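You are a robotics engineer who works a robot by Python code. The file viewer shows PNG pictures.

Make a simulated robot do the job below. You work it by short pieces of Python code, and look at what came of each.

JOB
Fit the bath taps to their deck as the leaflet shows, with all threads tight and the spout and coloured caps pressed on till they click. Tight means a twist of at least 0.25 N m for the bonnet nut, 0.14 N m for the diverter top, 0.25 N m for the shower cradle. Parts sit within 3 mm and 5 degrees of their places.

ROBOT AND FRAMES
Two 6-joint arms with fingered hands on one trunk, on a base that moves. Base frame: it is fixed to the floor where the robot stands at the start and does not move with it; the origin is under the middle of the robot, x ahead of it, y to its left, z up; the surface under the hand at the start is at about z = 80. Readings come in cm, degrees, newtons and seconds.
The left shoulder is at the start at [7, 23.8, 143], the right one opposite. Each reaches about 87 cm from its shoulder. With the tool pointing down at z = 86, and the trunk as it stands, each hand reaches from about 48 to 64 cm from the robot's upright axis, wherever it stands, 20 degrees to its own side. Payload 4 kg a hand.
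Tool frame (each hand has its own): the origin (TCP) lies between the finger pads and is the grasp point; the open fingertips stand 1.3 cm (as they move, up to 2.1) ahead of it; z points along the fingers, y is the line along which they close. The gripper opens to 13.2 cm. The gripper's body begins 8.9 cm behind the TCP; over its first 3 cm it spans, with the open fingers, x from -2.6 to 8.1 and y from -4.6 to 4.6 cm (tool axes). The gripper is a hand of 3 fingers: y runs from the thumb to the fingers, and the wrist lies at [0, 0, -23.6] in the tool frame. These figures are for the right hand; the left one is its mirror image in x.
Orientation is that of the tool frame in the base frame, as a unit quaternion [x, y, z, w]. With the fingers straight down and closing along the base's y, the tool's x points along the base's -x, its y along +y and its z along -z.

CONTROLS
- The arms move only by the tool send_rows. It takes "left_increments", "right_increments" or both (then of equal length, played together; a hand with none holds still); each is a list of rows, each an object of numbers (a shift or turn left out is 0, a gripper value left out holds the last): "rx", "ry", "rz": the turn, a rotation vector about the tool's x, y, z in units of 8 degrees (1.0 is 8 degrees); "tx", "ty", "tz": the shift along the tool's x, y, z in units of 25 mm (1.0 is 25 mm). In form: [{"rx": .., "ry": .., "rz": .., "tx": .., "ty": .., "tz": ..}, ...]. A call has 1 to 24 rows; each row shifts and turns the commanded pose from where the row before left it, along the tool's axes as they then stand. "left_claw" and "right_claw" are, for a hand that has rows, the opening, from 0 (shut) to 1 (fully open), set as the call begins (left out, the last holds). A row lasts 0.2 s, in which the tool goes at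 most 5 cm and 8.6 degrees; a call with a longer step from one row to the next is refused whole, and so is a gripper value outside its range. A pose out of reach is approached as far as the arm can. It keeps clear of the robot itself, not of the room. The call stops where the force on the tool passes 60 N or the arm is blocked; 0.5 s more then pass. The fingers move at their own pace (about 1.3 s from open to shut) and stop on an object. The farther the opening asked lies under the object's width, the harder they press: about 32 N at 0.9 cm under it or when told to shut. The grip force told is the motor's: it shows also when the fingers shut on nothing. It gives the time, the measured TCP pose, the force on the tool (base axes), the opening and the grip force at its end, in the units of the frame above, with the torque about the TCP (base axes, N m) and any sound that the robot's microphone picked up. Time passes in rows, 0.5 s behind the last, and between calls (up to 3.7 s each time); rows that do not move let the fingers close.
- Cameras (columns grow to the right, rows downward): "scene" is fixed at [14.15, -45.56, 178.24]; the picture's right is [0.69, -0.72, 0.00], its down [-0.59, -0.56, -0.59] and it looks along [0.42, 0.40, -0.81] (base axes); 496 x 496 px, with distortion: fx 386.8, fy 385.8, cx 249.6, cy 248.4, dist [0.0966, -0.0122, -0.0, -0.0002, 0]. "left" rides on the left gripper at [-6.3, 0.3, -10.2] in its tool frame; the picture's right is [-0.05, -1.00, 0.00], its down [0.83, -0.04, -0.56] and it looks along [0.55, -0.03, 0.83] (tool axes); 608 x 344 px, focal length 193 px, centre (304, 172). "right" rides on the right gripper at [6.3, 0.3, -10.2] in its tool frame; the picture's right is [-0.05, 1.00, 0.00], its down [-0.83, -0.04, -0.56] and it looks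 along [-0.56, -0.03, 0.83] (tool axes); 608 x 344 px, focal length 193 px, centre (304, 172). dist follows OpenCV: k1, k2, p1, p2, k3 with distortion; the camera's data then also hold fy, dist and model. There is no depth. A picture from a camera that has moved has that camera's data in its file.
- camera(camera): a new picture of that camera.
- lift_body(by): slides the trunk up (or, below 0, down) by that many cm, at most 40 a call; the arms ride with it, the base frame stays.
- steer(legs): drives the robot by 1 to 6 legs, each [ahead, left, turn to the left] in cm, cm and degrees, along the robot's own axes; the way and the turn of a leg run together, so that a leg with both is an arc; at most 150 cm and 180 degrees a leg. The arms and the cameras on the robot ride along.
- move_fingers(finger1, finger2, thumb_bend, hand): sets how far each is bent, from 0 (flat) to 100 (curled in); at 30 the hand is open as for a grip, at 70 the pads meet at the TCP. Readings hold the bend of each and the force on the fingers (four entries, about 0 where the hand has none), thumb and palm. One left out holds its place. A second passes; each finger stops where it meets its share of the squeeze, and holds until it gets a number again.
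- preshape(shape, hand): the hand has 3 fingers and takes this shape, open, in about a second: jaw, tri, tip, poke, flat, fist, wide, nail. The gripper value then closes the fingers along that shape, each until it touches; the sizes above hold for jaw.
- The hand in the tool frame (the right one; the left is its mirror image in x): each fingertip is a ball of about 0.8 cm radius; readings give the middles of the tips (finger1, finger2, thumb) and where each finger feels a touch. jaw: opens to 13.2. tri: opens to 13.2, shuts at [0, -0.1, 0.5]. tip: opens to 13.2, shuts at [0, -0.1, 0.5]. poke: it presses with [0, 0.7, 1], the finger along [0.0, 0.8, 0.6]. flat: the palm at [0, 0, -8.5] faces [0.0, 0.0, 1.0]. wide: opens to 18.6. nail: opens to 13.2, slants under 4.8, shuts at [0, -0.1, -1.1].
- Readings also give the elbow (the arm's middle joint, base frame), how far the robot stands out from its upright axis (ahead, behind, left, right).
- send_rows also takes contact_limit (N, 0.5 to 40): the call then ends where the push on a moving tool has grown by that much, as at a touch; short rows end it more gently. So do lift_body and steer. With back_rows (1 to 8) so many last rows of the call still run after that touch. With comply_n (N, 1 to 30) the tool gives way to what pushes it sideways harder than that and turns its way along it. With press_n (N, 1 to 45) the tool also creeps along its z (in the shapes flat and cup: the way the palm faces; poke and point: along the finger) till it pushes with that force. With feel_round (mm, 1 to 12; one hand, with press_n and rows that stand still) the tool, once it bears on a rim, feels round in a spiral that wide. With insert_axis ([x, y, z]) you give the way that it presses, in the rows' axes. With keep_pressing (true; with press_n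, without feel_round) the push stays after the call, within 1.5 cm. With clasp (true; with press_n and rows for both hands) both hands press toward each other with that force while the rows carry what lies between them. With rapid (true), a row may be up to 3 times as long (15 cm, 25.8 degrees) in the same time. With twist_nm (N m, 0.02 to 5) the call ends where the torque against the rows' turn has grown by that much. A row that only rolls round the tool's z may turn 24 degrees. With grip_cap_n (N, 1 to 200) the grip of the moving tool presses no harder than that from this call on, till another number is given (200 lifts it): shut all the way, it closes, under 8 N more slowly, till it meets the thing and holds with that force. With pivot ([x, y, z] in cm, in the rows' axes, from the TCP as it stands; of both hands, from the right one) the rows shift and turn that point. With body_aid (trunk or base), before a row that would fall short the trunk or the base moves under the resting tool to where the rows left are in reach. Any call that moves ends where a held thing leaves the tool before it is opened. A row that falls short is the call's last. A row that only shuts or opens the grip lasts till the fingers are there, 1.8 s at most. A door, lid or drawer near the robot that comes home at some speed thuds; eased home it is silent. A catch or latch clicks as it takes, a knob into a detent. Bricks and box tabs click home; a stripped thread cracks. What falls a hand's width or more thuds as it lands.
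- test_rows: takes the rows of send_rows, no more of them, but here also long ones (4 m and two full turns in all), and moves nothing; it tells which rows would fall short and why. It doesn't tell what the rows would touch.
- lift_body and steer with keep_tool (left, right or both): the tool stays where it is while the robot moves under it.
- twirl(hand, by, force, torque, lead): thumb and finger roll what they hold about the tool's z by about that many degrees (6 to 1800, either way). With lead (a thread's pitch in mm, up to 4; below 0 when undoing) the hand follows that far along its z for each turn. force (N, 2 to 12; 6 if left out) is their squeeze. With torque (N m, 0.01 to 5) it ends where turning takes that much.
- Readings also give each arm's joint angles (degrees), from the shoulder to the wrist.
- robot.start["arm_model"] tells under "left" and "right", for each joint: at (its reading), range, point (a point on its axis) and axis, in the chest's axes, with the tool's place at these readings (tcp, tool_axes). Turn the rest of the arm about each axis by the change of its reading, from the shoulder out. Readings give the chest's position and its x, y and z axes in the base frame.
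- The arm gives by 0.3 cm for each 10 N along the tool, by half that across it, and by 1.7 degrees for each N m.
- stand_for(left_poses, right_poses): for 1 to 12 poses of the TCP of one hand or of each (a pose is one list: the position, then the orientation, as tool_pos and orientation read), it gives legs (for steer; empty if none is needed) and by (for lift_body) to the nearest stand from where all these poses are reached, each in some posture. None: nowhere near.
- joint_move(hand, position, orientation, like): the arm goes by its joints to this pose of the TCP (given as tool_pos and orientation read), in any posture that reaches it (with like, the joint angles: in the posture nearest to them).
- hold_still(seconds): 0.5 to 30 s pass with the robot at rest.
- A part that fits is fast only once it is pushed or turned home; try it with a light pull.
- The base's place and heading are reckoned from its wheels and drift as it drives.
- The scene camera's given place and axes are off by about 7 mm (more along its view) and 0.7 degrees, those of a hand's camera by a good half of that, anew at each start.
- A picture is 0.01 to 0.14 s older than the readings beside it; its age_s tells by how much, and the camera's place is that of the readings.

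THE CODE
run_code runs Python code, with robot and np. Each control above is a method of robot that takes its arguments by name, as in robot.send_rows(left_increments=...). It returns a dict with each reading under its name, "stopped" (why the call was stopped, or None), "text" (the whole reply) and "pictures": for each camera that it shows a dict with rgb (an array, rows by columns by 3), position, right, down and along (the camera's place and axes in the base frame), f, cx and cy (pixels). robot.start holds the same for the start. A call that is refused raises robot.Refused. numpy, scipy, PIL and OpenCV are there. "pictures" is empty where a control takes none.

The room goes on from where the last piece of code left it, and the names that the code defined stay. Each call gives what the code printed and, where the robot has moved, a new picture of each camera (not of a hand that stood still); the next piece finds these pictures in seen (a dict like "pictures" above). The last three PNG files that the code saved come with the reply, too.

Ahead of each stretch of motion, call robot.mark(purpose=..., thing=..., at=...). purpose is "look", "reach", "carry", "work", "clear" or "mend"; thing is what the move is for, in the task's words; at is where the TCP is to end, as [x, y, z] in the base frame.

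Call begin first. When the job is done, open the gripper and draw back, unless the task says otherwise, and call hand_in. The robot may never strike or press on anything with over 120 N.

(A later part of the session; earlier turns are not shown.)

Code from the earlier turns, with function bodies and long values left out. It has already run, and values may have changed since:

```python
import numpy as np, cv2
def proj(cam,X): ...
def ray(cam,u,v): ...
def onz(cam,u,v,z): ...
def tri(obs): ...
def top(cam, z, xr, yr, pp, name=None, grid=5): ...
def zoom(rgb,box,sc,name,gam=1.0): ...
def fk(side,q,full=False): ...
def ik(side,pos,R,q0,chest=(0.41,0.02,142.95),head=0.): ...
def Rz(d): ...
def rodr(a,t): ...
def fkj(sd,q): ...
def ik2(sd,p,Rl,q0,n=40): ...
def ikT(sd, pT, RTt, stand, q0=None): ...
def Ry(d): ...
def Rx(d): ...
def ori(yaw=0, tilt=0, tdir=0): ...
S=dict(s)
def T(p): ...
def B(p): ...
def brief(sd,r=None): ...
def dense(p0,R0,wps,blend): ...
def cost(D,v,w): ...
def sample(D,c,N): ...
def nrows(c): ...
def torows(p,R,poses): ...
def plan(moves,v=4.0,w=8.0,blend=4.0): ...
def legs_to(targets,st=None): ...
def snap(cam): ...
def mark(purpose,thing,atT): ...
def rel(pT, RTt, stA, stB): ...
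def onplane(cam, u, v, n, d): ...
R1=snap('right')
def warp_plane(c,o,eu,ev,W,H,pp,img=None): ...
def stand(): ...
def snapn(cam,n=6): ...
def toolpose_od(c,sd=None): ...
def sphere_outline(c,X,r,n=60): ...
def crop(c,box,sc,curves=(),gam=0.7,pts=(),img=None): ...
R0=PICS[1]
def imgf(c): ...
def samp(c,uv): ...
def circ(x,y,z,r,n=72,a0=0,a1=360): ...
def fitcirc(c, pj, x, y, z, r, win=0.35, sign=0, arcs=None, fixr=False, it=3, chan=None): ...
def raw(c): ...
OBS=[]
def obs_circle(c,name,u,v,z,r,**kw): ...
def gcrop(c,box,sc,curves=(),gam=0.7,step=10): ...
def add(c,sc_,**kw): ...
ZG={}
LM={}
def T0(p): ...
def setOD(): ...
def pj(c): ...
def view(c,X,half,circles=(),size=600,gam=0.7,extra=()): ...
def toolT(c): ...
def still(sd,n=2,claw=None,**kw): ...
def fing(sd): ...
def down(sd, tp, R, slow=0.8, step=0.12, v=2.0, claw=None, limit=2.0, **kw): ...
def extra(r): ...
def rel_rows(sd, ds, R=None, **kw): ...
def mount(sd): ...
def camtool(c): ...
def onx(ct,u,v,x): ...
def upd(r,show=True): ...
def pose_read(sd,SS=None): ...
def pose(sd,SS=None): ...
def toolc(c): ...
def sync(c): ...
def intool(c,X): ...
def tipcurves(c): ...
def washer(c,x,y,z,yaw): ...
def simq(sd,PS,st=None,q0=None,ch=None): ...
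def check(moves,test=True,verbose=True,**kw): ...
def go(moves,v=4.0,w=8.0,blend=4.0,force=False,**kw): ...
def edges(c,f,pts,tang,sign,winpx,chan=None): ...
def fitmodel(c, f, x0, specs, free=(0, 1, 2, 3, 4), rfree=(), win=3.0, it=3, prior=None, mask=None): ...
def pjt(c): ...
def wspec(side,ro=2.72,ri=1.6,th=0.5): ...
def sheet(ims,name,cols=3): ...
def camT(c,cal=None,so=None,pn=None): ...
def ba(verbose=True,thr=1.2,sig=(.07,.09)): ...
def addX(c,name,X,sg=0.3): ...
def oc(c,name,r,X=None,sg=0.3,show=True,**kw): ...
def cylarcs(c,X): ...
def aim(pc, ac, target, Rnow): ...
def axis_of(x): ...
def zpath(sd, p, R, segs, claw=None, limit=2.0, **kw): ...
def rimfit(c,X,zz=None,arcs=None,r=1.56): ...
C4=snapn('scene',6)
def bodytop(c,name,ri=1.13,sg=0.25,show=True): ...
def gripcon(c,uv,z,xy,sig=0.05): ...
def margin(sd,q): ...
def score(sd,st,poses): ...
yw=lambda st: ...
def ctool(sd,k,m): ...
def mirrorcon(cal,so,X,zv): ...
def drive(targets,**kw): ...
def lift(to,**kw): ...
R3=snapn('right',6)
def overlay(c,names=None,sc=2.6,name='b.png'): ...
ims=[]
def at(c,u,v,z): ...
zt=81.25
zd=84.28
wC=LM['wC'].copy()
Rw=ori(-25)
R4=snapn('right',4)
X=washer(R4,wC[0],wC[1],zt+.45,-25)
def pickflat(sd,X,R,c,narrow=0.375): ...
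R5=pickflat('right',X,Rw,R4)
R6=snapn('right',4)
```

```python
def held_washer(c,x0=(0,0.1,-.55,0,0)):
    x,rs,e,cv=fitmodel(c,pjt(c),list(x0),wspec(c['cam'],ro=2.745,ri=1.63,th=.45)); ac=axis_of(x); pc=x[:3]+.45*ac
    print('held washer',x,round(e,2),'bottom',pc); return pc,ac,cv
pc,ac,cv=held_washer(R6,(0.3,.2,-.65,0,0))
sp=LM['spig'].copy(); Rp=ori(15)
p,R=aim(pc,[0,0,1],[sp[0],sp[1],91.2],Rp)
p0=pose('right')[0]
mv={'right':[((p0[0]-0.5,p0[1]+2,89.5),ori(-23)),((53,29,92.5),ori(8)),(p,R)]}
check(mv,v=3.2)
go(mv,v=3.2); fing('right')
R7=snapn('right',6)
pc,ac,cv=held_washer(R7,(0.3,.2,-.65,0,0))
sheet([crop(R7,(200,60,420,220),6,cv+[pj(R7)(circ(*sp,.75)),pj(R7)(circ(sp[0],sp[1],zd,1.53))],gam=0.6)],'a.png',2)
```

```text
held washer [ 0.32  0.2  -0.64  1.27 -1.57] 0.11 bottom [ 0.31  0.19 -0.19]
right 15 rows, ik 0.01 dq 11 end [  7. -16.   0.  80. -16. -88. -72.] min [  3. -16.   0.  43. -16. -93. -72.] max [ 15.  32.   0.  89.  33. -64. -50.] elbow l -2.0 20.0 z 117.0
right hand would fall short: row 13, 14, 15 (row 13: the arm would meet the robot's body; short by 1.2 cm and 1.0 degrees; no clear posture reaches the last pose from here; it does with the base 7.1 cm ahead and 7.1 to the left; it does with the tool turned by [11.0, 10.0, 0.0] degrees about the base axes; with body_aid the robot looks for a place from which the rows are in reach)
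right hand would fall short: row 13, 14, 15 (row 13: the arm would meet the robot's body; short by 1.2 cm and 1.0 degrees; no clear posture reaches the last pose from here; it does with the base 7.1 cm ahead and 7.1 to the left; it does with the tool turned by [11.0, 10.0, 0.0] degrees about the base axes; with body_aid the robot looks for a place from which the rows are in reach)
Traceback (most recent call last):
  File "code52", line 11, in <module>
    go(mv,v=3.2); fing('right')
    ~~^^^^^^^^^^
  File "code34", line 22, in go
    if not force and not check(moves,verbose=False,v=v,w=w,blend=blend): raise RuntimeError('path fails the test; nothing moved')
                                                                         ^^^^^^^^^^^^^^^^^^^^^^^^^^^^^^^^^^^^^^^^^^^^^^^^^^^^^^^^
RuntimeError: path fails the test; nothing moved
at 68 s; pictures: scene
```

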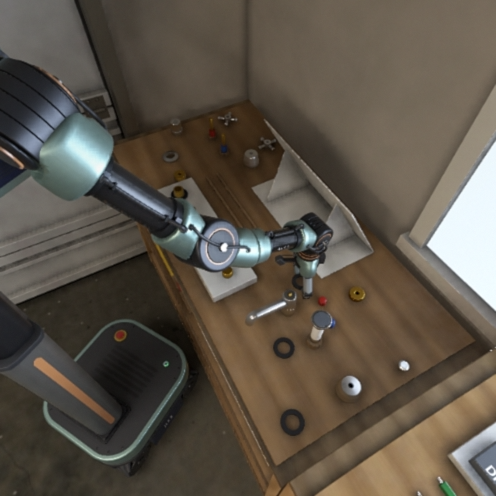

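```python
cold=LM['cold'].copy()
mark('carry','washer onto the cold valve body',(cold[0],cold[1],84.9))
p,R=aim(pc,[0,0,1],[cold[0],cold[1],88.6],ori(10))
mv={'right':[((p0[0]-0.5,p0[1]+2.5,88.5),ori(-23)),((54,21,90),ori(3)),(p,R)]}
go(mv,v=3.2); fing('right')
R7=snapn('right',6)
pc,ac,cv=held_washer(R7,(0.3,.2,-.65,0,0))
sheet([crop(R7,(200,60,420,220),6,cv+[pj(R7)(circ(*cold,1.53)),pj(R7)(circ(cold[0],cold[1],zd,1.53))],gam=0.6)],'a.png',2)
```

```text
t=71.7 right T [49.49 25.34 88.41] yaw 10.2 tilt 0.2 F [-0.42 -0.34  0.  ] M [-0.03  0.04 -0.03] w 4.83 g 6.5 q [-4.9, -1.3, 0.0, 91.7, -1.3, -86.5, -70.0] stop: None
  > right_touch: [[0.7, 2.77, -0.19], [-0.69, 2.59, -0.3], [0.53, -2.66, -0.22]]
  tips [[1.22, 3.08, -0.97], [-1.27, 2.99, -1.12], [-0.04, -3.14, -1.1]] ff [3.0, 2.3, 0.0, 0.0, 5.4, 0.0] bend [60.0, 60.0, 42.0]
held washer [ 0.32  0.16 -0.27 -0.94 -6.54] 0.14 bottom [0.27 0.17 0.18]
at 72 s; pictures: scene, right, a.png
```

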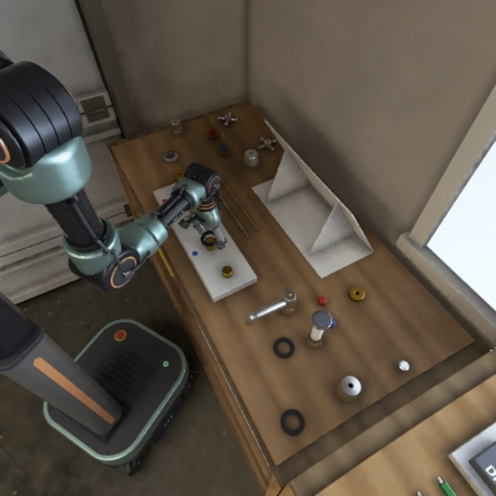

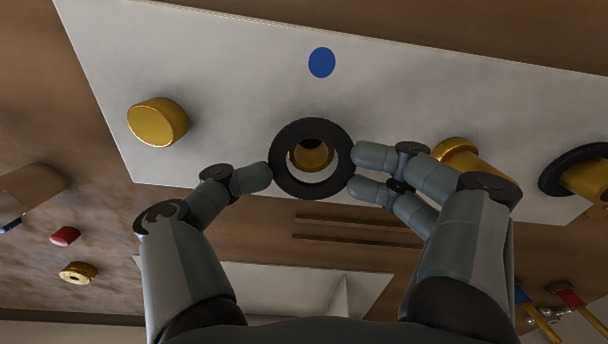

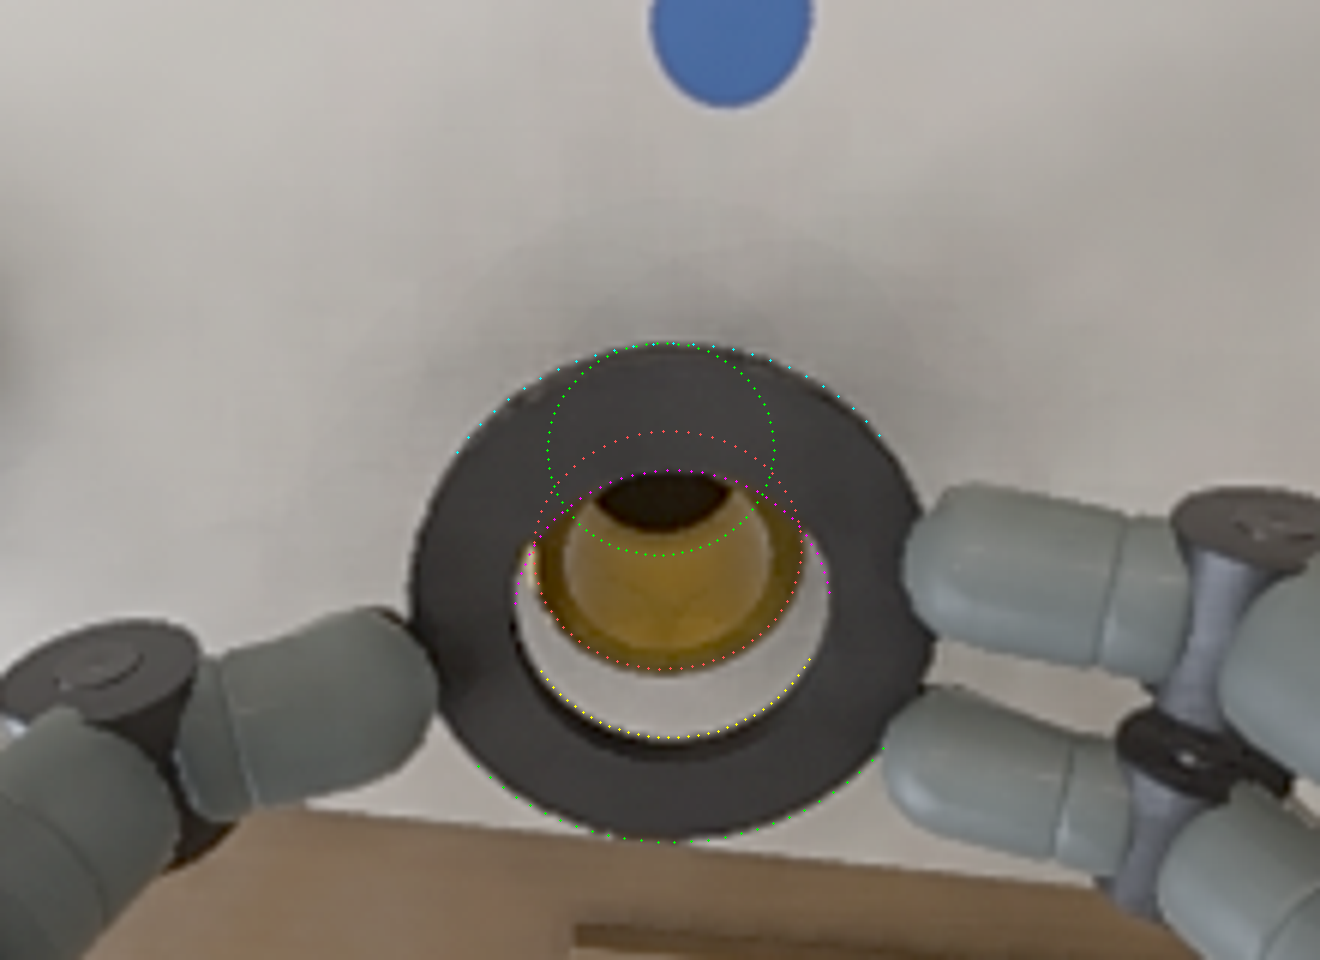

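```python
def rimfit(c,X,r=1.54,ri=1.13,span=75):
    a=cylarcs(c,X)
    x,rs,e,cv=fitmodel(c,pj(c),[*X,0,0],[(r,0,[(a-span,a+span)],1,(0,0,1))]+([(ri,0,[(a-100,a+100)],0)] if ri else []),free=(0,1),rfree=(0,),win=2.5)
    print('rim',x[:3],rs,round(e,2),'tool',intool(c,x[:3])); return x[:3],cv
Xr,cv2_=rimfit(R7,cold)
sync(R7); ac2=ac*0.8+np.array([0,0,.2]); p,R=aim(pc,ac2/np.linalg.norm(ac2),Xr,pose('right')[1]); print(p,pose('right')[0])
r=zpath('right',p,R,[(0.5,0.35),(-0.55,0.15),(-2.3,0.45)],limit=2.5); fing('right')
R8=snapn('right',4)
sheet([crop(R7,(250,100,370,220),7,cv2_,gam=0.6),crop(R8,(250,100,370,220),7,gam=0.6)],'a.png',2)
```

```text
rim [49.49 25.42 87.21] [1.52 1.13] 0.19 tool [0.15 0.16 1.24]
[49.8  25.31 87.36] [49.66 25.29 88.45]
t=74.7 right T [49.72 25.37 84.95] yaw 10.1 tilt 5.7 F [-0.16 -0.15  0.4 ] M [ 0.01  0.   -0.03] w 4.82 g 6.2 q [0.8, -0.3, 0.0, 79.1, 0.9, -85.4, -70.1] stop: None
  > right_touch: [[0.66, 2.8, -0.23], [-0.72, 2.73, -0.34], [0.47, -2.61, -0.31]]
  above ref: -2.41 13 rows
  tips [[1.22, 3.08, -0.97], [-1.27, 2.99, -1.12], [-0.04, -3.14, -1.1]] ff [2.2, 2.8, 0.0, 0.0, 4.4, 0.0] bend [59.0, 60.0, 42.0]
at 75 s; pictures: scene, right, a.png
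```

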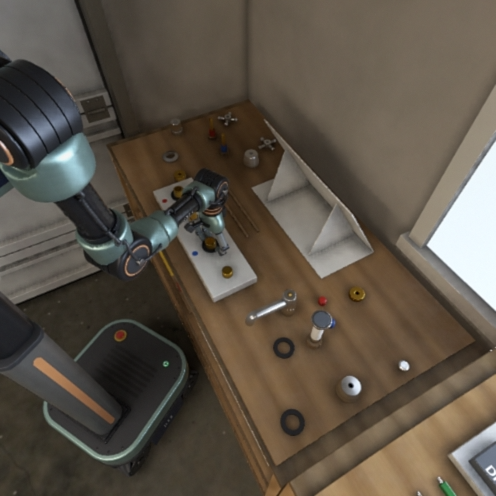

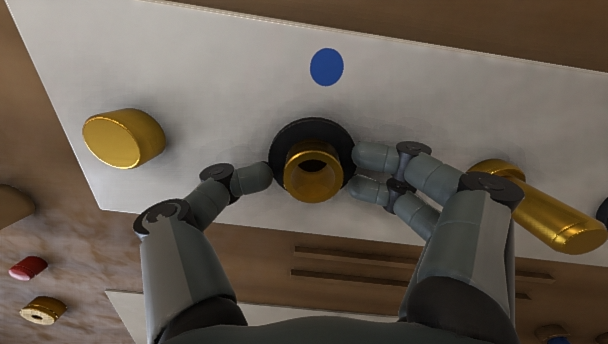

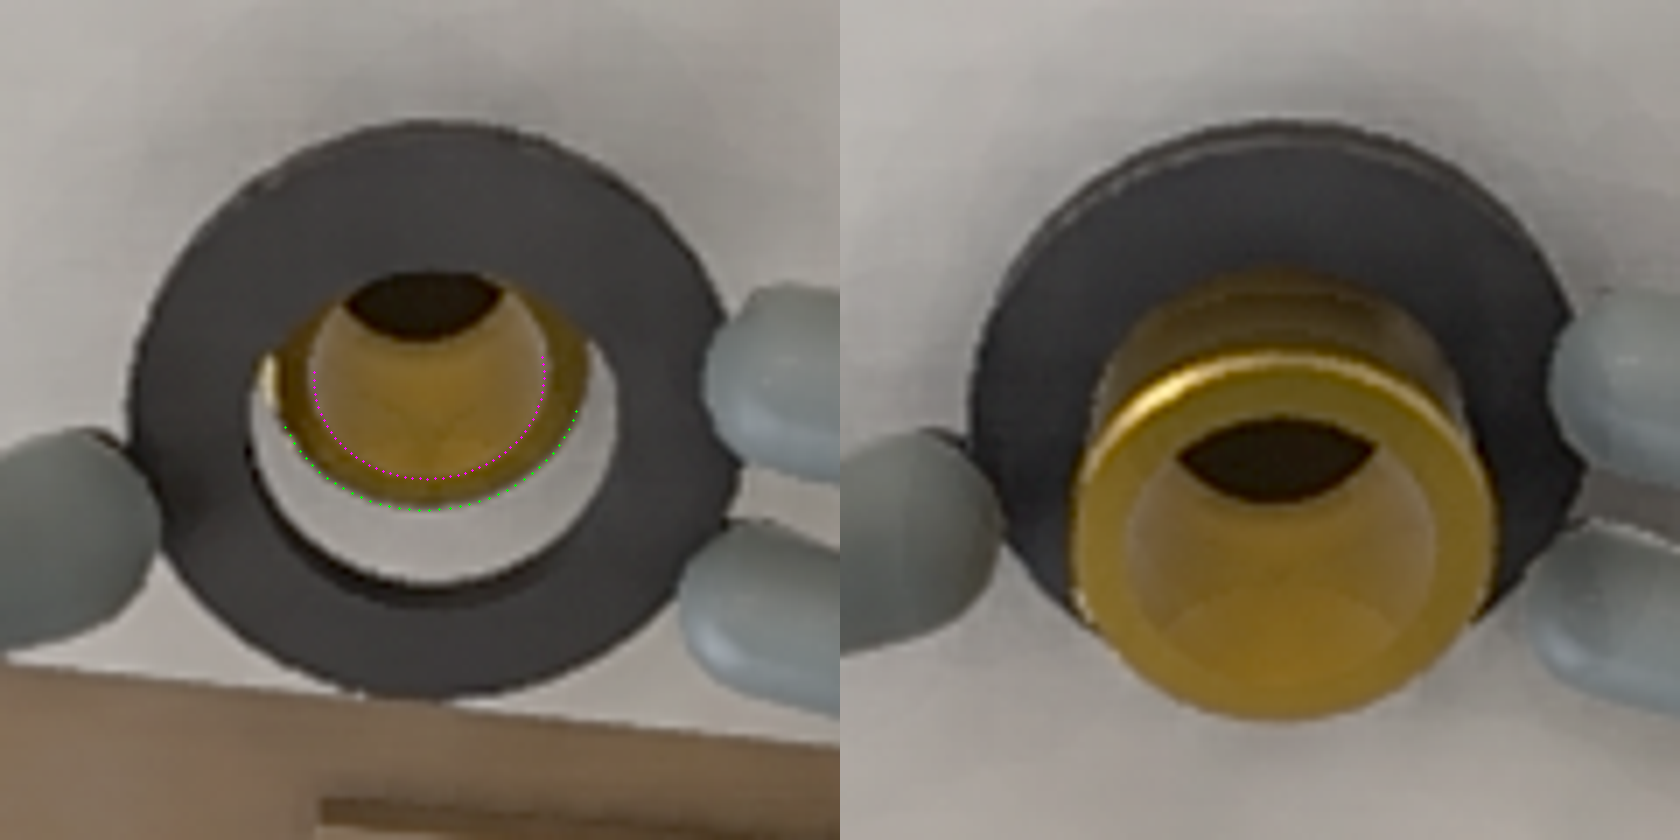

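```python
p,R=pose('right')
mark('clear','washer on the cold valve body',(p[0],p[1],90))
r=still('right',1,claw=0.415,grip_cap_n=200)
wB=LM['wB'].copy(); Rw=ori(-45)
mark('reach','washer (middle right one)',(wB[0],wB[1],81.2))
mv={'right':[(p+[0,0,5.5],ori(8,2,10)),((50.5,10,93.5),ori(-15)),((wB[0],wB[1]+3,93),ori(-40)),((wB[0],wB[1],91.5),Rw)]}
check(mv)
go(mv)
R9=snapn('right',6); C6=snapn('scene',6)
overlay(R9,['wA','wB','pin','stud','shR','redcap','bluecap'])
```

```text
t=75.9 right T [49.71 25.39 84.97] yaw 10.1 tilt 5.6 F [ 0.46 -0.48  0.1 ] M [-0.01 -0.03 -0.01] w 5.43 g 0.2 q [0.8, -0.3, 0.0, 79.2, 0.9, -85.4, -70.1] stop: None
right 12 rows, ik 0.0 dq 11 end [-42.  65.   0.  89.  66. -48. -16.] min [-42.  -1.   0.  79.  -0. -90. -70.] max [  1.  66.   0. 107.  66. -48. -14.] elbow l -20.0 10.0 z 117.0
t=79.4 right T [ 52.63 -11.29  91.61] yaw -44.7 tilt 0.2 F [-0.83 -0.36  0.  ] M [ 0.01  0.06 -0.02] w 5.45 g 0.0 q [-42.8, 66.5, 0.0, 89.8, 66.4, -46.9, -15.1] stop: None
at 79 s; pictures: scene, right, b.png
```

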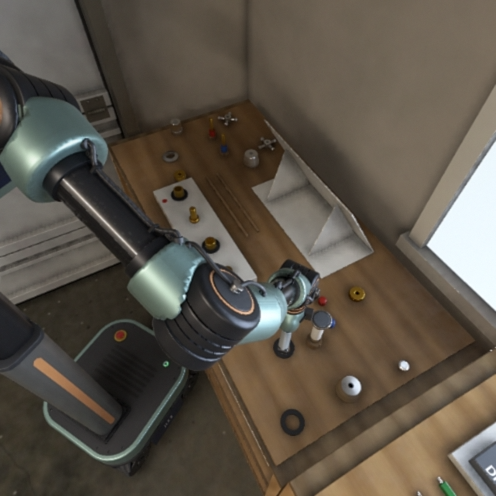

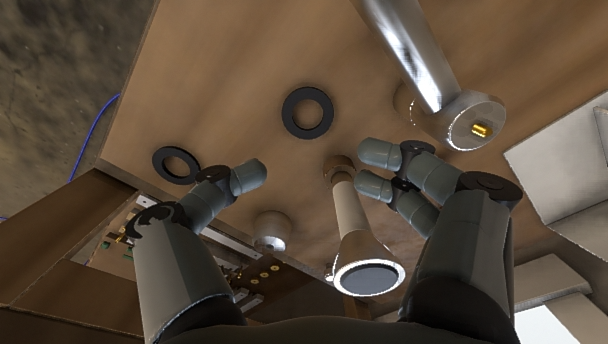

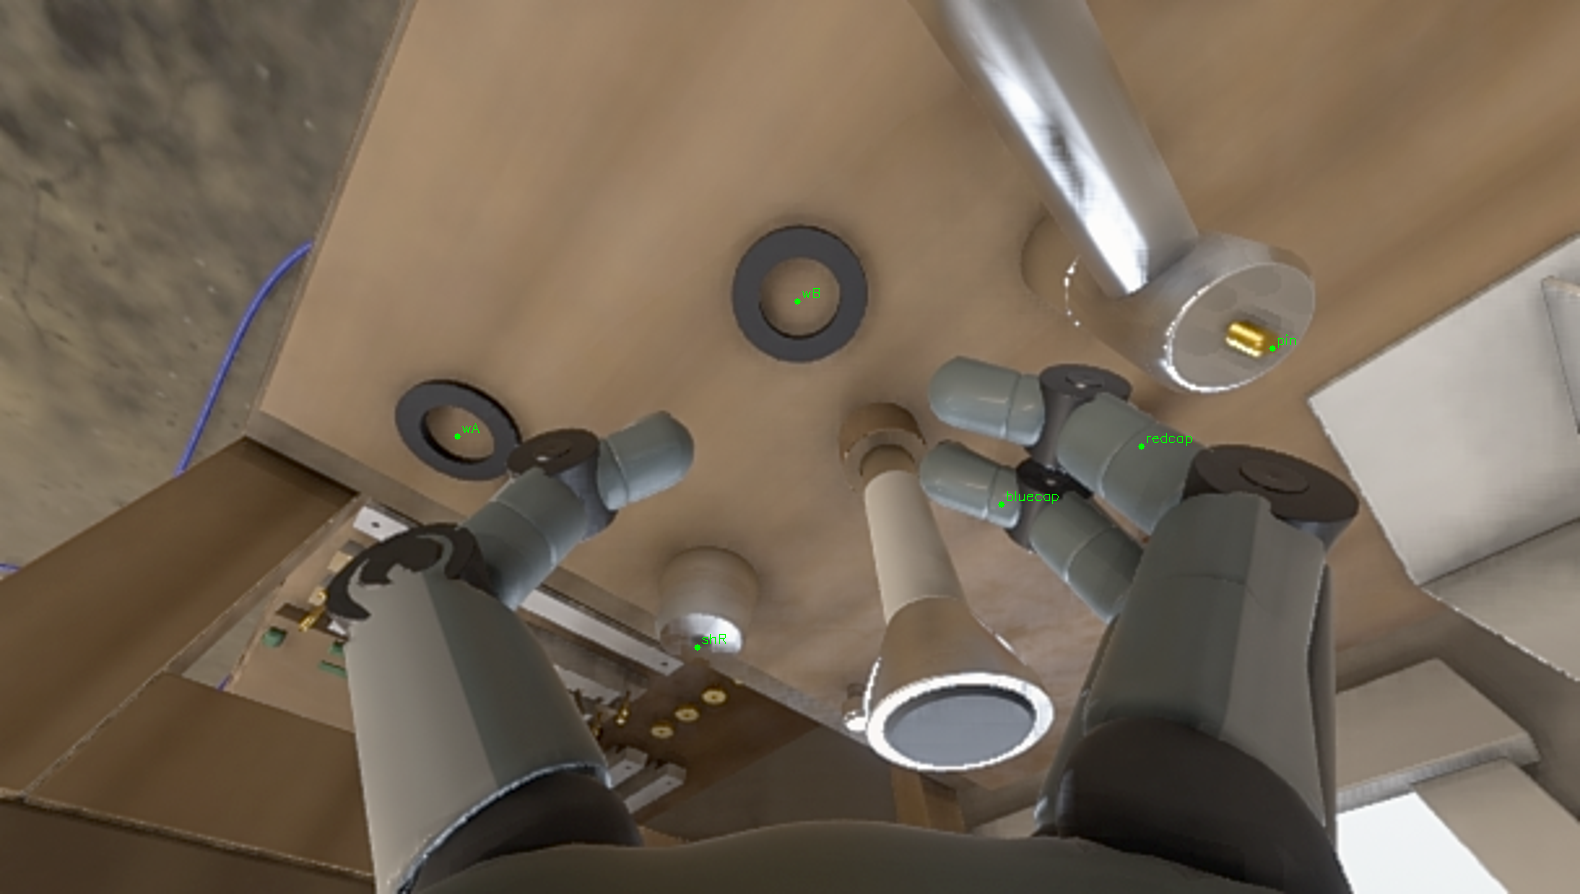

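```python
Xs,res=tri([(camT(R9),958/2.6,723/2.6),(camT(C4),322,319.5),(camT(R0),404,215)]); print('shower top',Xs,res,intool(R9,Xs))
Xh,rh,e=fitcirc(R9,pj(R9),Xs[0],Xs[1],Xs[2]-.1,2.4,sign=-1,win=.4,arcs=[(-130,50)]); print(Xh,rh)
Xt,rt,e=fitcirc(R9,pj(R9),59.03,-2.57,90.3,1.65,sign=0,win=.4); print('spout top',Xt,rt,intool(R9,Xt))
for u,v in [(937,0),(1115,292),(1085,0),(1198,232)]:
    X=at(R9,u/2.6,v/2.6,88.3); print(X,intool(R9,X))
X=washer(R9,wB[0],wB[1],zt+.45,-45); print(intool(R9,X))
sheet([view(R9,Xs,60,[(*Xh,rh)],600),view(R9,Xt,70,[(*Xt,rt),(59.03,-2.57,zt,1.9)],600)],'a.png',2)
```

```text
shower top [ 60.42 -13.63  94.89] [np.float64(0.06410603955848256), np.float64(0.027222737462751015), np.float64(0.044748899199322664)] [-7.22  3.8  -3.44]
[ 60.69 -13.85  94.79] 2.4712937013177445
spout top [58.96 -2.62 90.3 ] 1.6198712778207136 [ 1.59 10.56  1.14]
[48.88 -3.21 88.3 ] [8.32 3.04 3.1 ]
[57.16 -3.71 88.3 ] [2.1  8.51 3.13]
[51.12 -1.17 88.3 ] [8.18 6.06 3.11]
[57.29 -1.54 88.3 ] [ 3.54 10.15  3.13]
washer [ 52.52 -11.04  81.7 ] 2.749 0.01 [ 52.51 -10.97  81.7 ] 1.581 0.013
[0.28 0.06 9.72]
at 79 s; pictures: a.png
```

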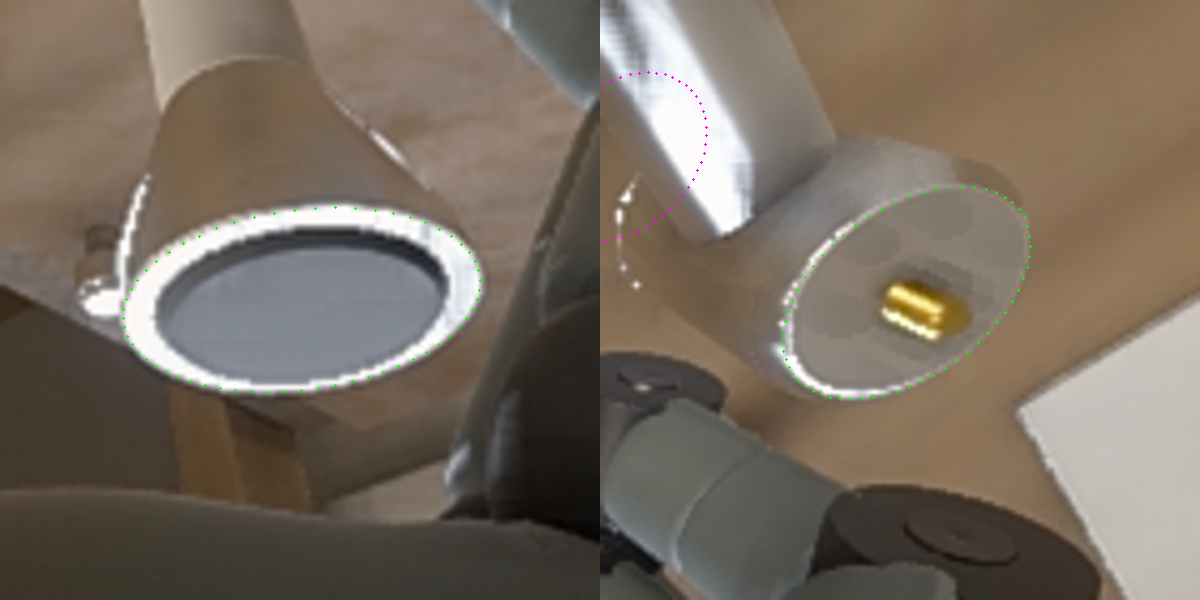

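```python
Rw=ori(-53); sync(R9)
r=zpath('right',np.array([X[0],X[1],83.6]),Rw,[(6.5,1.0),(0,1.7)],limit=4)
R10=snapn('right',4)
X=washer(R10,X[0],X[1],zt+.45,-53); print(X,intool(R10,X))
if not r['stopped'] and np.linalg.norm(intool(R10,X)[:2])<0.6:
    R11=pickflat('right',X,Rw,R10)
    mark('carry','washer onto the cradle stud',(49.3,14.45,84.9))
    r=rel_rows('right',[(0,0,.3),(0,0,.5),(0,0,.8),(0,0,.8)]); fing('right')
    R12=snapn('right',4); pc,ac,cv=held_washer(R12)
    sheet([crop(c,(220,110,400,220),5,gam=0.6) for c in (R11,R12)],'a.png',2)
```

```text
t=83.1 right T [ 52.3  -11.04  83.7 ] yaw -53.1 tilt 0.2 F [0.1  0.35 0.2 ] M [-0.    0.01 -0.03] w 5.45 g 0.0 q [-25.4, 46.1, 0.0, 72.4, 54.4, -53.3, -22.6] stop: None
  above ref: 0.10 7 rows
washer [ 52.36 -10.93  81.7 ] 2.773 0.01 [ 52.36 -10.87  81.7 ] 1.591 0.012
[ 52.36 -10.9   81.7 ] [-0.14  0.1   2.  ]
t=85.1 right T [ 52.59 -11.04  81.44] yaw -53.1 tilt 0.1 F [ 0.26 -1.18  1.2 ] M [-0.01 -0.    0.  ] w 5.45 g 0.1 q [-20.8, 42.4, 0.0, 65.8, 52.5, -52.6, -27.2] stop: stopped in row 6 (right hand): the force on the tool changed by as much as was asked; the commanded pose now lies on the row's line, as far along as the tool got
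  > right_touch: [-, [-1.19, 3.3, 0.28], -]
t=87.3 right T [ 52.63 -10.98  81.37] yaw -52.9 tilt 0.4 F [1.5  0.89 9.1 ] M [ 0.04 -0.07  0.01] w 5.35 g 5.0 q [-20.3, 42.0, 0.0, 65.0, 52.5, -52.2, -27.8] stop: None
  > right_touch: [[1.23, 2.91, 0.0], [-1.06, 2.99, 0.03], [0.11, -2.83, -0.18]]
  tips [[1.21, 3.29, -0.75], [-1.17, 3.32, -0.72], [0.03, -3.25, -0.86]] ff [3.3, 4.0, 0.0, 0.0, 3.7, 0.1] bend [58.0, 57.0, 42.0]
[1.29, 0.02, 8.93]
t=87.9 right T [ 52.63 -10.98  81.38] yaw -52.9 tilt 0.3 F [1.06 0.96 7.2 ] M [ 0.05 -0.07  0.03] w 5.35 g 4.9 q [-20.4, 42.1, 0.0, 65.1, 52.5, -52.2, -27.7] stop: None
  > right_touch: [[1.13, 2.95, -0.11], [-1.11, 3.01, -0.01], [0.0, -2.62, -0.22]]
  tips [[1.21, 3.29, -0.75], [-1.17, 3.32, -0.72], [0.03, -3.25, -0.86]] ff [2.9, 3.8, 0.0, 0.0, 2.9, 0.0] bend [58.0, 57.0, 42.0]
t=89.1 right T [ 52.53 -11.22  82.17] yaw -53.1 tilt 0.2 F [ 0.45  0.24 -0.7 ] M [ 0.02 -0.02 -0.04] w 4.12 g 0.1 q [-22.3, 43.7, 0.0, 68.0, 53.3, -53.0, -25.8] stop: stopped in row 4 (right hand): the held thing left the tool; the commanded pose is now the measured one
  tips [[1.21, 2.9, -1.08], [-1.23, 2.85, -1.13], [0.04, -3.12, -1.24]] ff [0.1, 0.1, 0.0, 0.0, 0.1, 0.0] bend [61.0, 61.0, 42.0]
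held washer [ 0.05 -0.09 -0.51  0.77  1.13] 0.6 bottom [ 0.06 -0.1  -0.06]
at 91 s; pictures: scene, right, a.png
```

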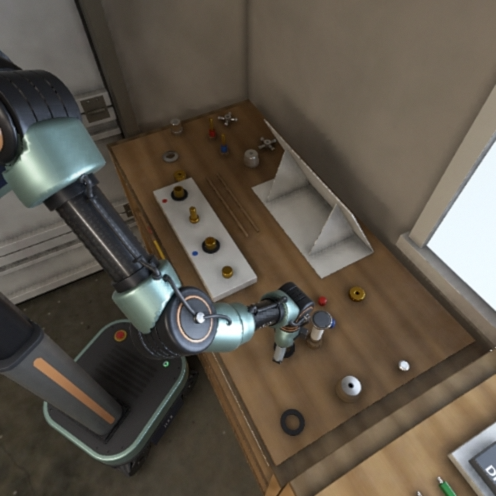

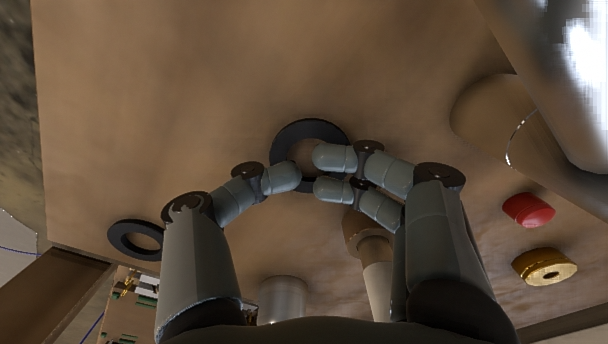

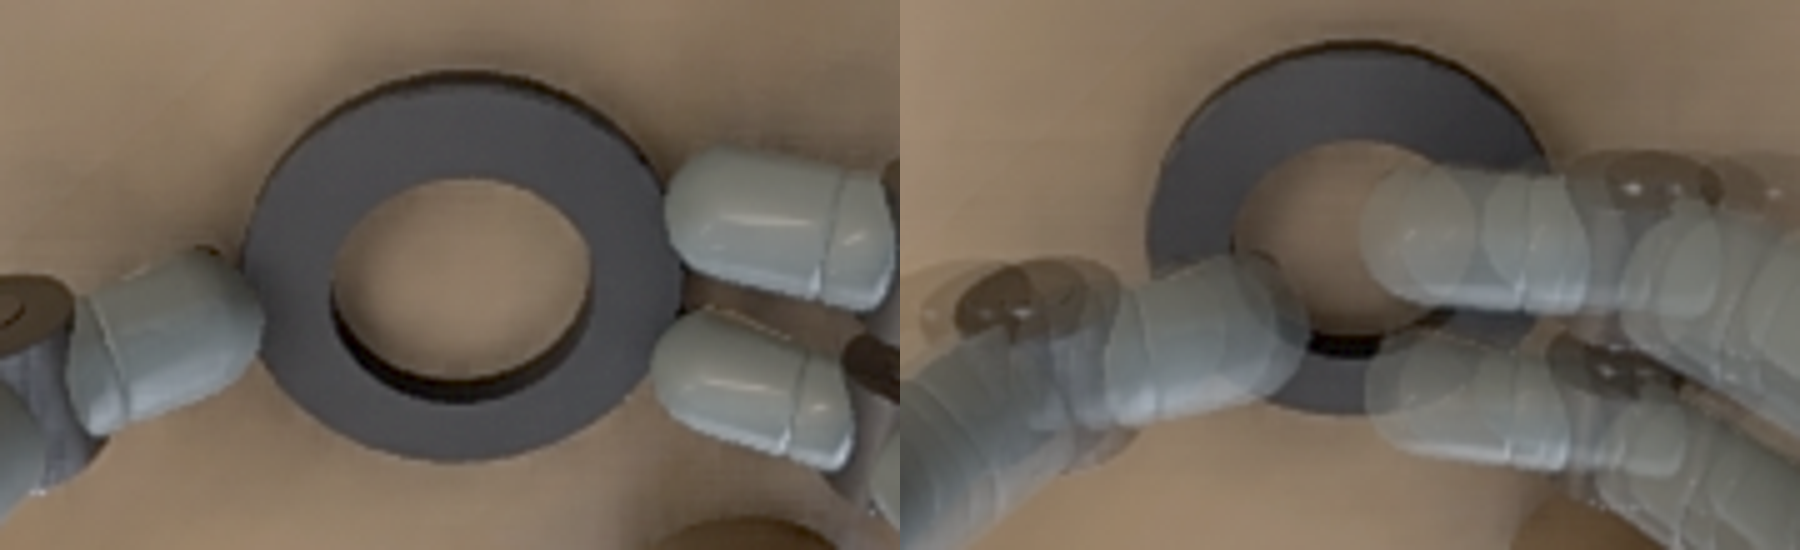

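```python
mark('mend','washer (middle right one)',(X[0],X[1],81.1))
p,R=pose('right')
go({'right':[(p+[0,0,0.7],Rw)]},v=0.5,claw=0.415,grip_cap_n=200,pad=2); fing('right')
R10=snapn('right',4)
X=washer(R10,X[0],X[1],zt+.45,-53); print(X,intool(R10,X))
def pickflat(sd,X,R,c,narrow=0.372):
    sync(c)
    r=down(sd,np.r_[X[:2],81.0]-0.05*R[:,1],R,slow=0.75,v=1.2,limit=2.5)
    r=rel_rows(sd,[(0,0,0.06),(0,0,0)],**{sd+'_claw':narrow},grip_cap_n=8); fing(sd)
    r=still(sd,6,press_n=9); fing(sd); print(r[sd+'_mean force'])
    r=still(sd,2,claw=0,press_n=7,grip_cap_n=6); fing(sd)
    return snapn(sd,3)
R11=pickflat('right',X,Rw,R10)
sheet([crop(c,(220,110,400,220),5,gam=0.6) for c in (R10,R11)],'a.png',2)
```

```text
t=91.6 right T [ 52.54 -11.11  82.94] yaw -53.1 tilt 0.2 F [ 0.38 -0.2   0.  ] M [0.02 0.01 0.01] w 5.39 g 0.0 q [-23.6, 44.9, 0.0, 69.9, 53.8, -53.3, -24.4] stop: None
  tips [[1.25, 3.58, -0.62], [-1.2, 3.49, -0.72], [-0.03, -3.75, -0.65]] ff [0.0, 0.0, 0.1, 0.1, 0.1, 0.0] bend [56.0, 56.0, 42.0]
washer [ 52.51 -10.96  81.7 ] 2.754 0.007 [ 52.51 -10.93  81.7 ] 1.615 0.012
[ 52.51 -10.95  81.7 ] [0.12 0.11 1.22]
t=93.6 right T [ 52.31 -11.05  81.43] yaw -53.1 tilt 0.3 F [-0.37 -1.16  1.5 ] M [-0.04  0.03  0.01] w 5.41 g 0.1 q [-20.8, 42.3, 0.0, 65.8, 52.3, -52.8, -27.0] stop: stopped in row 6 (right hand): the force on the tool changed by as much as was asked; the commanded pose now lies on the row's line, as far along as the tool got
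  > right_touch: [-, -, [-0.04, -3.37, 0.27]]
t=95.1 right T [ 52.32 -11.07  81.43] yaw -53.1 tilt 0.2 F [-0.76 -0.24  0.9 ] M [-0.02 -0.02 -0.01] w 4.86 g 3.9 q [-20.9, 42.4, 0.0, 65.9, 52.5, -52.6, -27.1] stop: None
  > right_touch: [-, [-0.76, 2.87, -0.08], [0.22, -2.71, -0.21]]
  tips [[1.22, 3.12, -0.96], [-1.15, 3.25, -0.87], [-0.05, -3.19, -1.0]] ff [0.2, 1.5, 0.0, 0.0, 1.7, 0.0] bend [60.0, 59.0, 43.0]
t=96.6 right T [ 52.44 -10.96  81.18] yaw -53.1 tilt 0.1 F [-0.57 -1.54  8.  ] M [-0.02  0.07  0.01] w 4.87 g 0.7 q [-19.8, 41.6, 0.0, 64.3, 52.0, -52.4, -28.1] stop: None
  > right_touch: [[1.05, 2.58, -0.68], [-0.82, 2.7, -0.69], [0.17, -2.74, -0.63]]
  tips [[1.13, 3.12, -1.13], [-1.21, 3.19, -1.0], [0.01, -3.25, -1.21]] ff [1.4, 1.3, 0.1, 0.1, 5.0, 0.1] bend [60.0, 59.0, 42.0]
[-0.57, 0.36, 5.14]
t=97.2 right T [ 52.44 -10.96  81.17] yaw -53.1 tilt 0.2 F [ 0.14 -0.79  6.5 ] M [-0.03  0.05  0.03] w 4.78 g 4.8 q [-19.8, 41.6, 0.0, 64.3, 52.0, -52.5, -28.1] stop: None
  > right_touch: [[1.06, 2.63, -0.69], [-0.77, 2.69, -0.59], [0.24, -2.62, -0.6]]
  tips [[1.21, 3.15, -1.25], [-1.24, 3.11, -1.06], [0.01, -3.25, -1.21]] ff [3.2, 2.3, 0.1, 0.0, 7.7, 0.0] bend [60.0, 59.0, 42.0]
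at 97 s; pictures: scene, right, a.png
```

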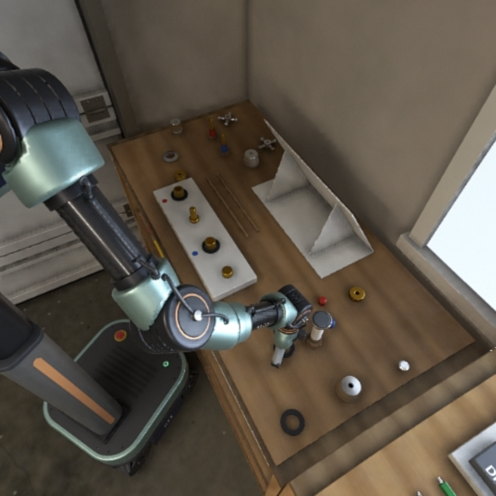

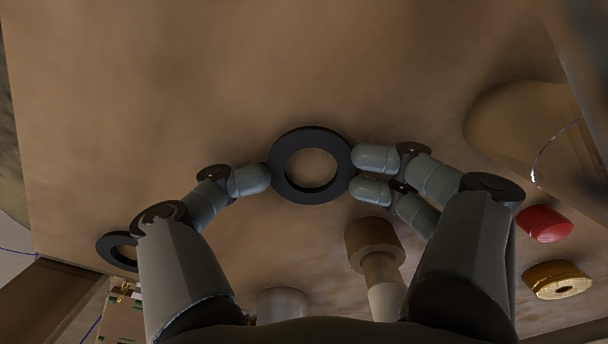

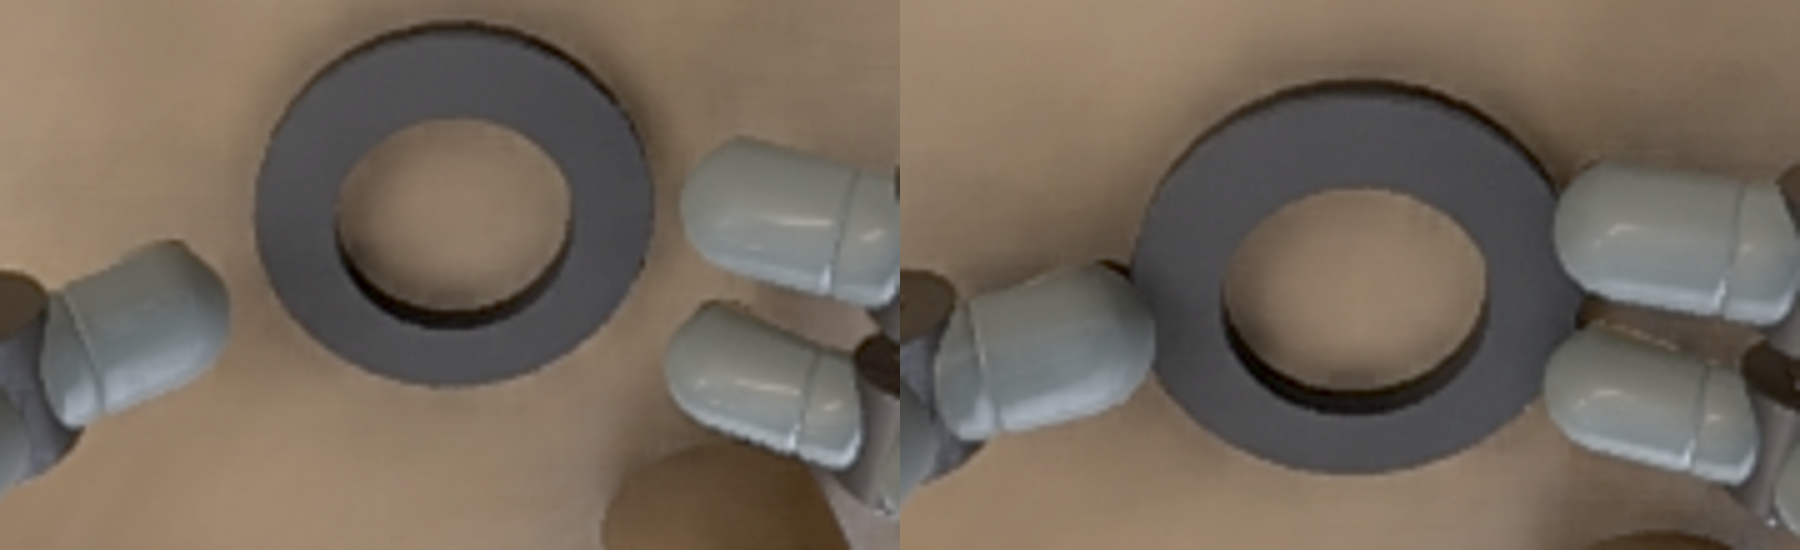

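```python
st_=LM['stud'].copy()
mark('carry','washer onto the cradle stud',(st_[0],st_[1],84.9))
r=rel_rows('right',[(0,0,.3),(0,0,.5),(0,0,.8),(0,0,.8)]); fing('right')
assert not r['stopped'] and S['right_gripper_width']>4.6
R12=snapn('right',3); pc,ac,cv=held_washer(R12)
p0,R0_=pose('right'); p,R=aim(pc,[0,0,1],[st_[0],st_[1],87.5],ori(0))
go({'right':[((p0[0],p0[1],92),Rw),((50.3,3,92),ori(-25)),((p[0],p[1]-2,89.5),ori(-5)),(p,R)]},v=3,blend=2.0); fing('right')
R13=snapn('right',6); pc,ac,cv=held_washer(R13)
sheet([crop(R13,(200,60,420,220),6,cv+[pj(R13)(circ(*st_,1.53)),pj(R13)(circ(st_[0],st_[1],zd,1.53))],gam=0.6)],'a.png',2)
```

```text
t=98.5 right T [ 52.56 -10.97  83.17] yaw -53.1 tilt 0.3 F [-0.57  0.14 -0.9 ] M [ 0.01 -0.01 -0.02] w 4.78 g 6.0 q [-24.1, 45.2, 0.0, 70.9, 53.7, -53.4, -23.6] stop: None
  > right_touch: [[0.77, 2.62, -0.51], [-0.68, 2.7, -0.32], [0.27, -2.73, -0.41]]
  tips [[1.2, 2.98, -1.19], [-1.19, 3.05, -1.14], [0.04, -3.27, -1.09]] ff [2.3, 1.4, 0.0, 0.1, 3.7, 0.0] bend [61.0, 60.0, 42.0]
held washer [ 0.11  0.05 -0.52 -0.69  1.88] 0.09 bottom [ 0.12  0.06 -0.07]
t=102.2 right T [49.33 14.15 87.42] yaw 0.1 tilt 0.5 F [ 0.09 -0.29 -0.1 ] M [-0.03 -0.02 -0.03] w 4.78 g 6.2 q [-15.1, 16.3, 0.0, 97.0, 15.7, -81.2, -58.0] stop: None
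  > right_touch: [[0.8, 2.6, -0.55], [-0.68, 2.75, -0.3], [0.37, -2.79, -0.38]]
  tips [[1.2, 2.98, -1.19], [-1.19, 3.05, -1.14], [0.04, -3.27, -1.09]] ff [2.1, 1.4, 0.0, 0.0, 3.5, 0.1] bend [61.0, 60.0, 42.0]
held washer [ 0.07  0.03 -0.47 -0.83  1.82] 0.08 bottom [ 0.09  0.03 -0.02]
at 102 s; pictures: scene, right, a.png
```

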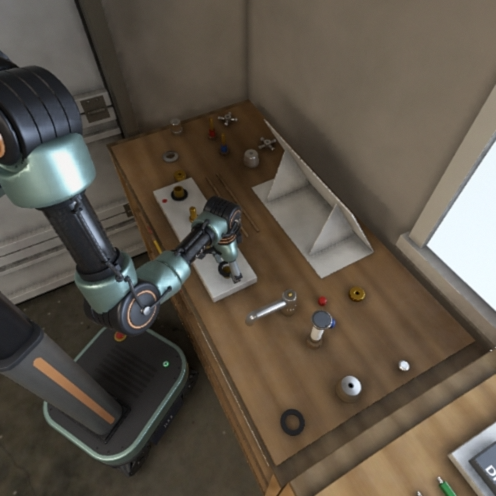

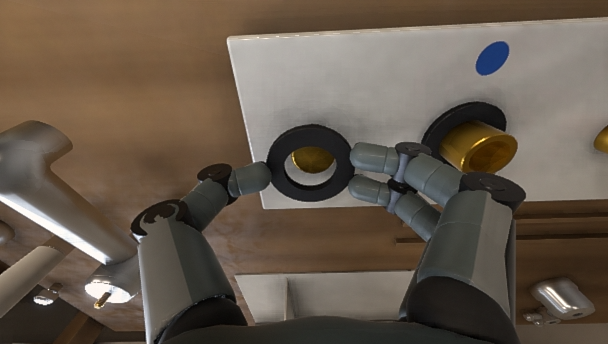

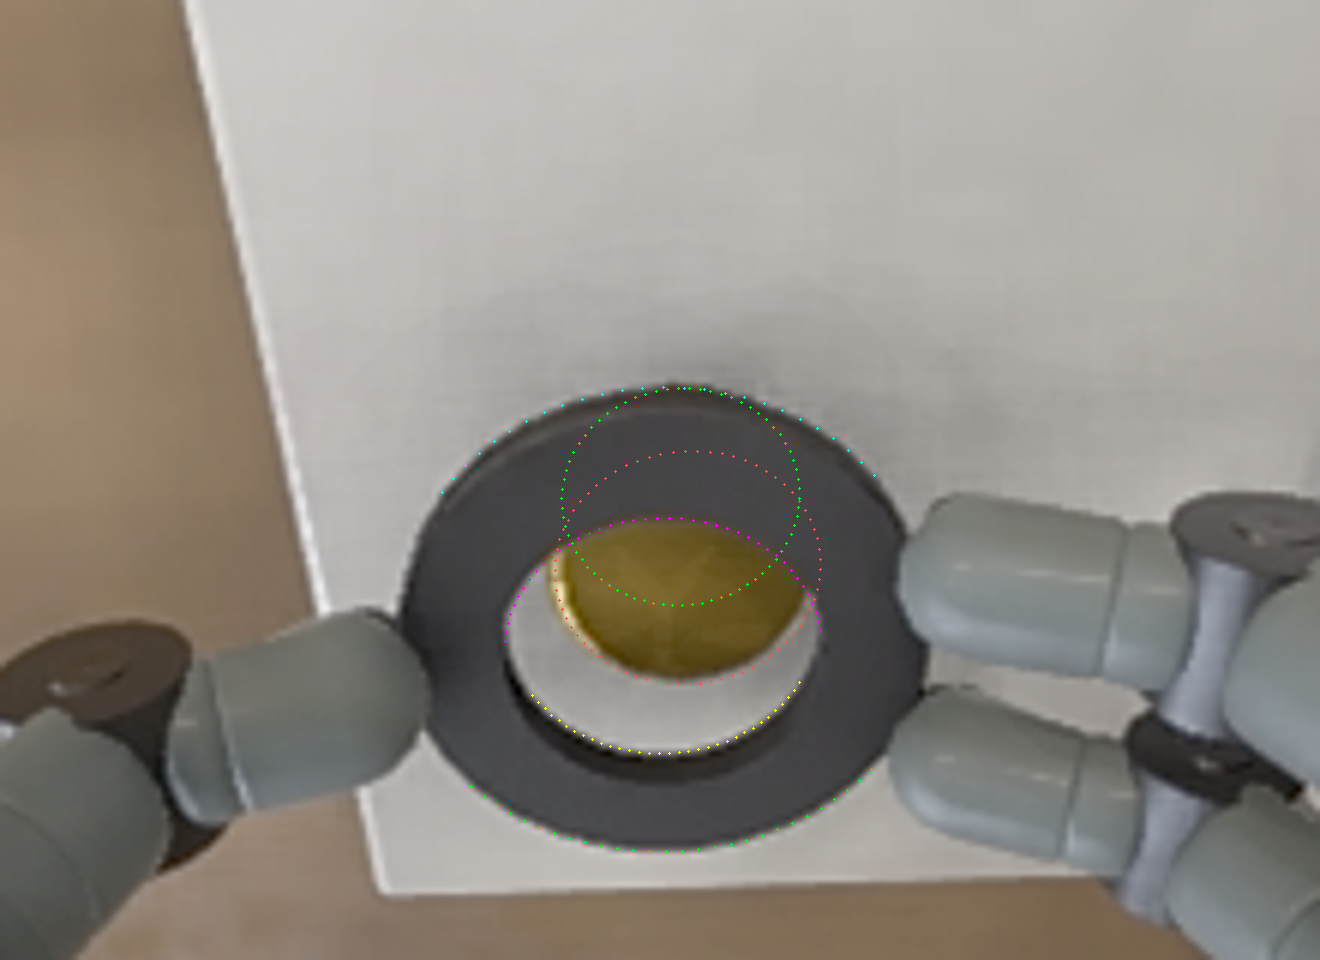

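```python
x,rs,e,cv=fitmodel(R13,pj(R13),[st_[0],st_[1],86.08,0,0],[(1.54,0,[(-95,-60),(-25,55)],1,(-.5,-.5,1))],free=(0,1),win=2.5); Xr=x[:3]; print(Xr,e,intool(R13,Xr))
sync(R13); ac2=ac*0.8+np.array([0,0,.2]); p,R=aim(pc,ac2/np.linalg.norm(ac2),[Xr[0],Xr[1],86.17],pose('right')[1]); print(p,pose('right')[0])
r=zpath('right',p,R,[(0.5,0.35),(-0.55,0.15),(-1.3,0.4)],limit=2.5); fing('right')
R14=snapn('right',4)
sheet([crop(R13,(250,100,370,220),7,cv,gam=0.6),crop(R14,(250,100,370,220),7,gam=0.6)],'a.png',2)
```

```text
[49.23 14.34 86.08] 0.11262370356680171 [0.13 0.27 1.35]
[49.32 14.31 86.15] [49.35 14.06 87.43]
t=104.9 right T [49.37 14.4  84.99] yaw 0.1 tilt 1.3 F [-0.38 -0.12  0.3 ] M [ 0.03 -0.   -0.03] w 4.78 g 6.2 q [-14.1, 14.0, 0.0, 92.3, 12.8, -77.3, -59.2] stop: None
  > right_touch: [[0.81, 2.62, -0.48], [-0.73, 2.7, -0.28], [0.46, -2.78, -0.22]]
  above ref: -1.16 12 rows
  tips [[1.2, 2.98, -1.19], [-1.19, 3.05, -1.14], [0.04, -3.27, -1.09]] ff [2.7, 1.5, 0.0, 0.0, 3.7, 0.0] bend [61.0, 60.0, 42.0]
at 105 s; pictures: scene, right, a.png
```

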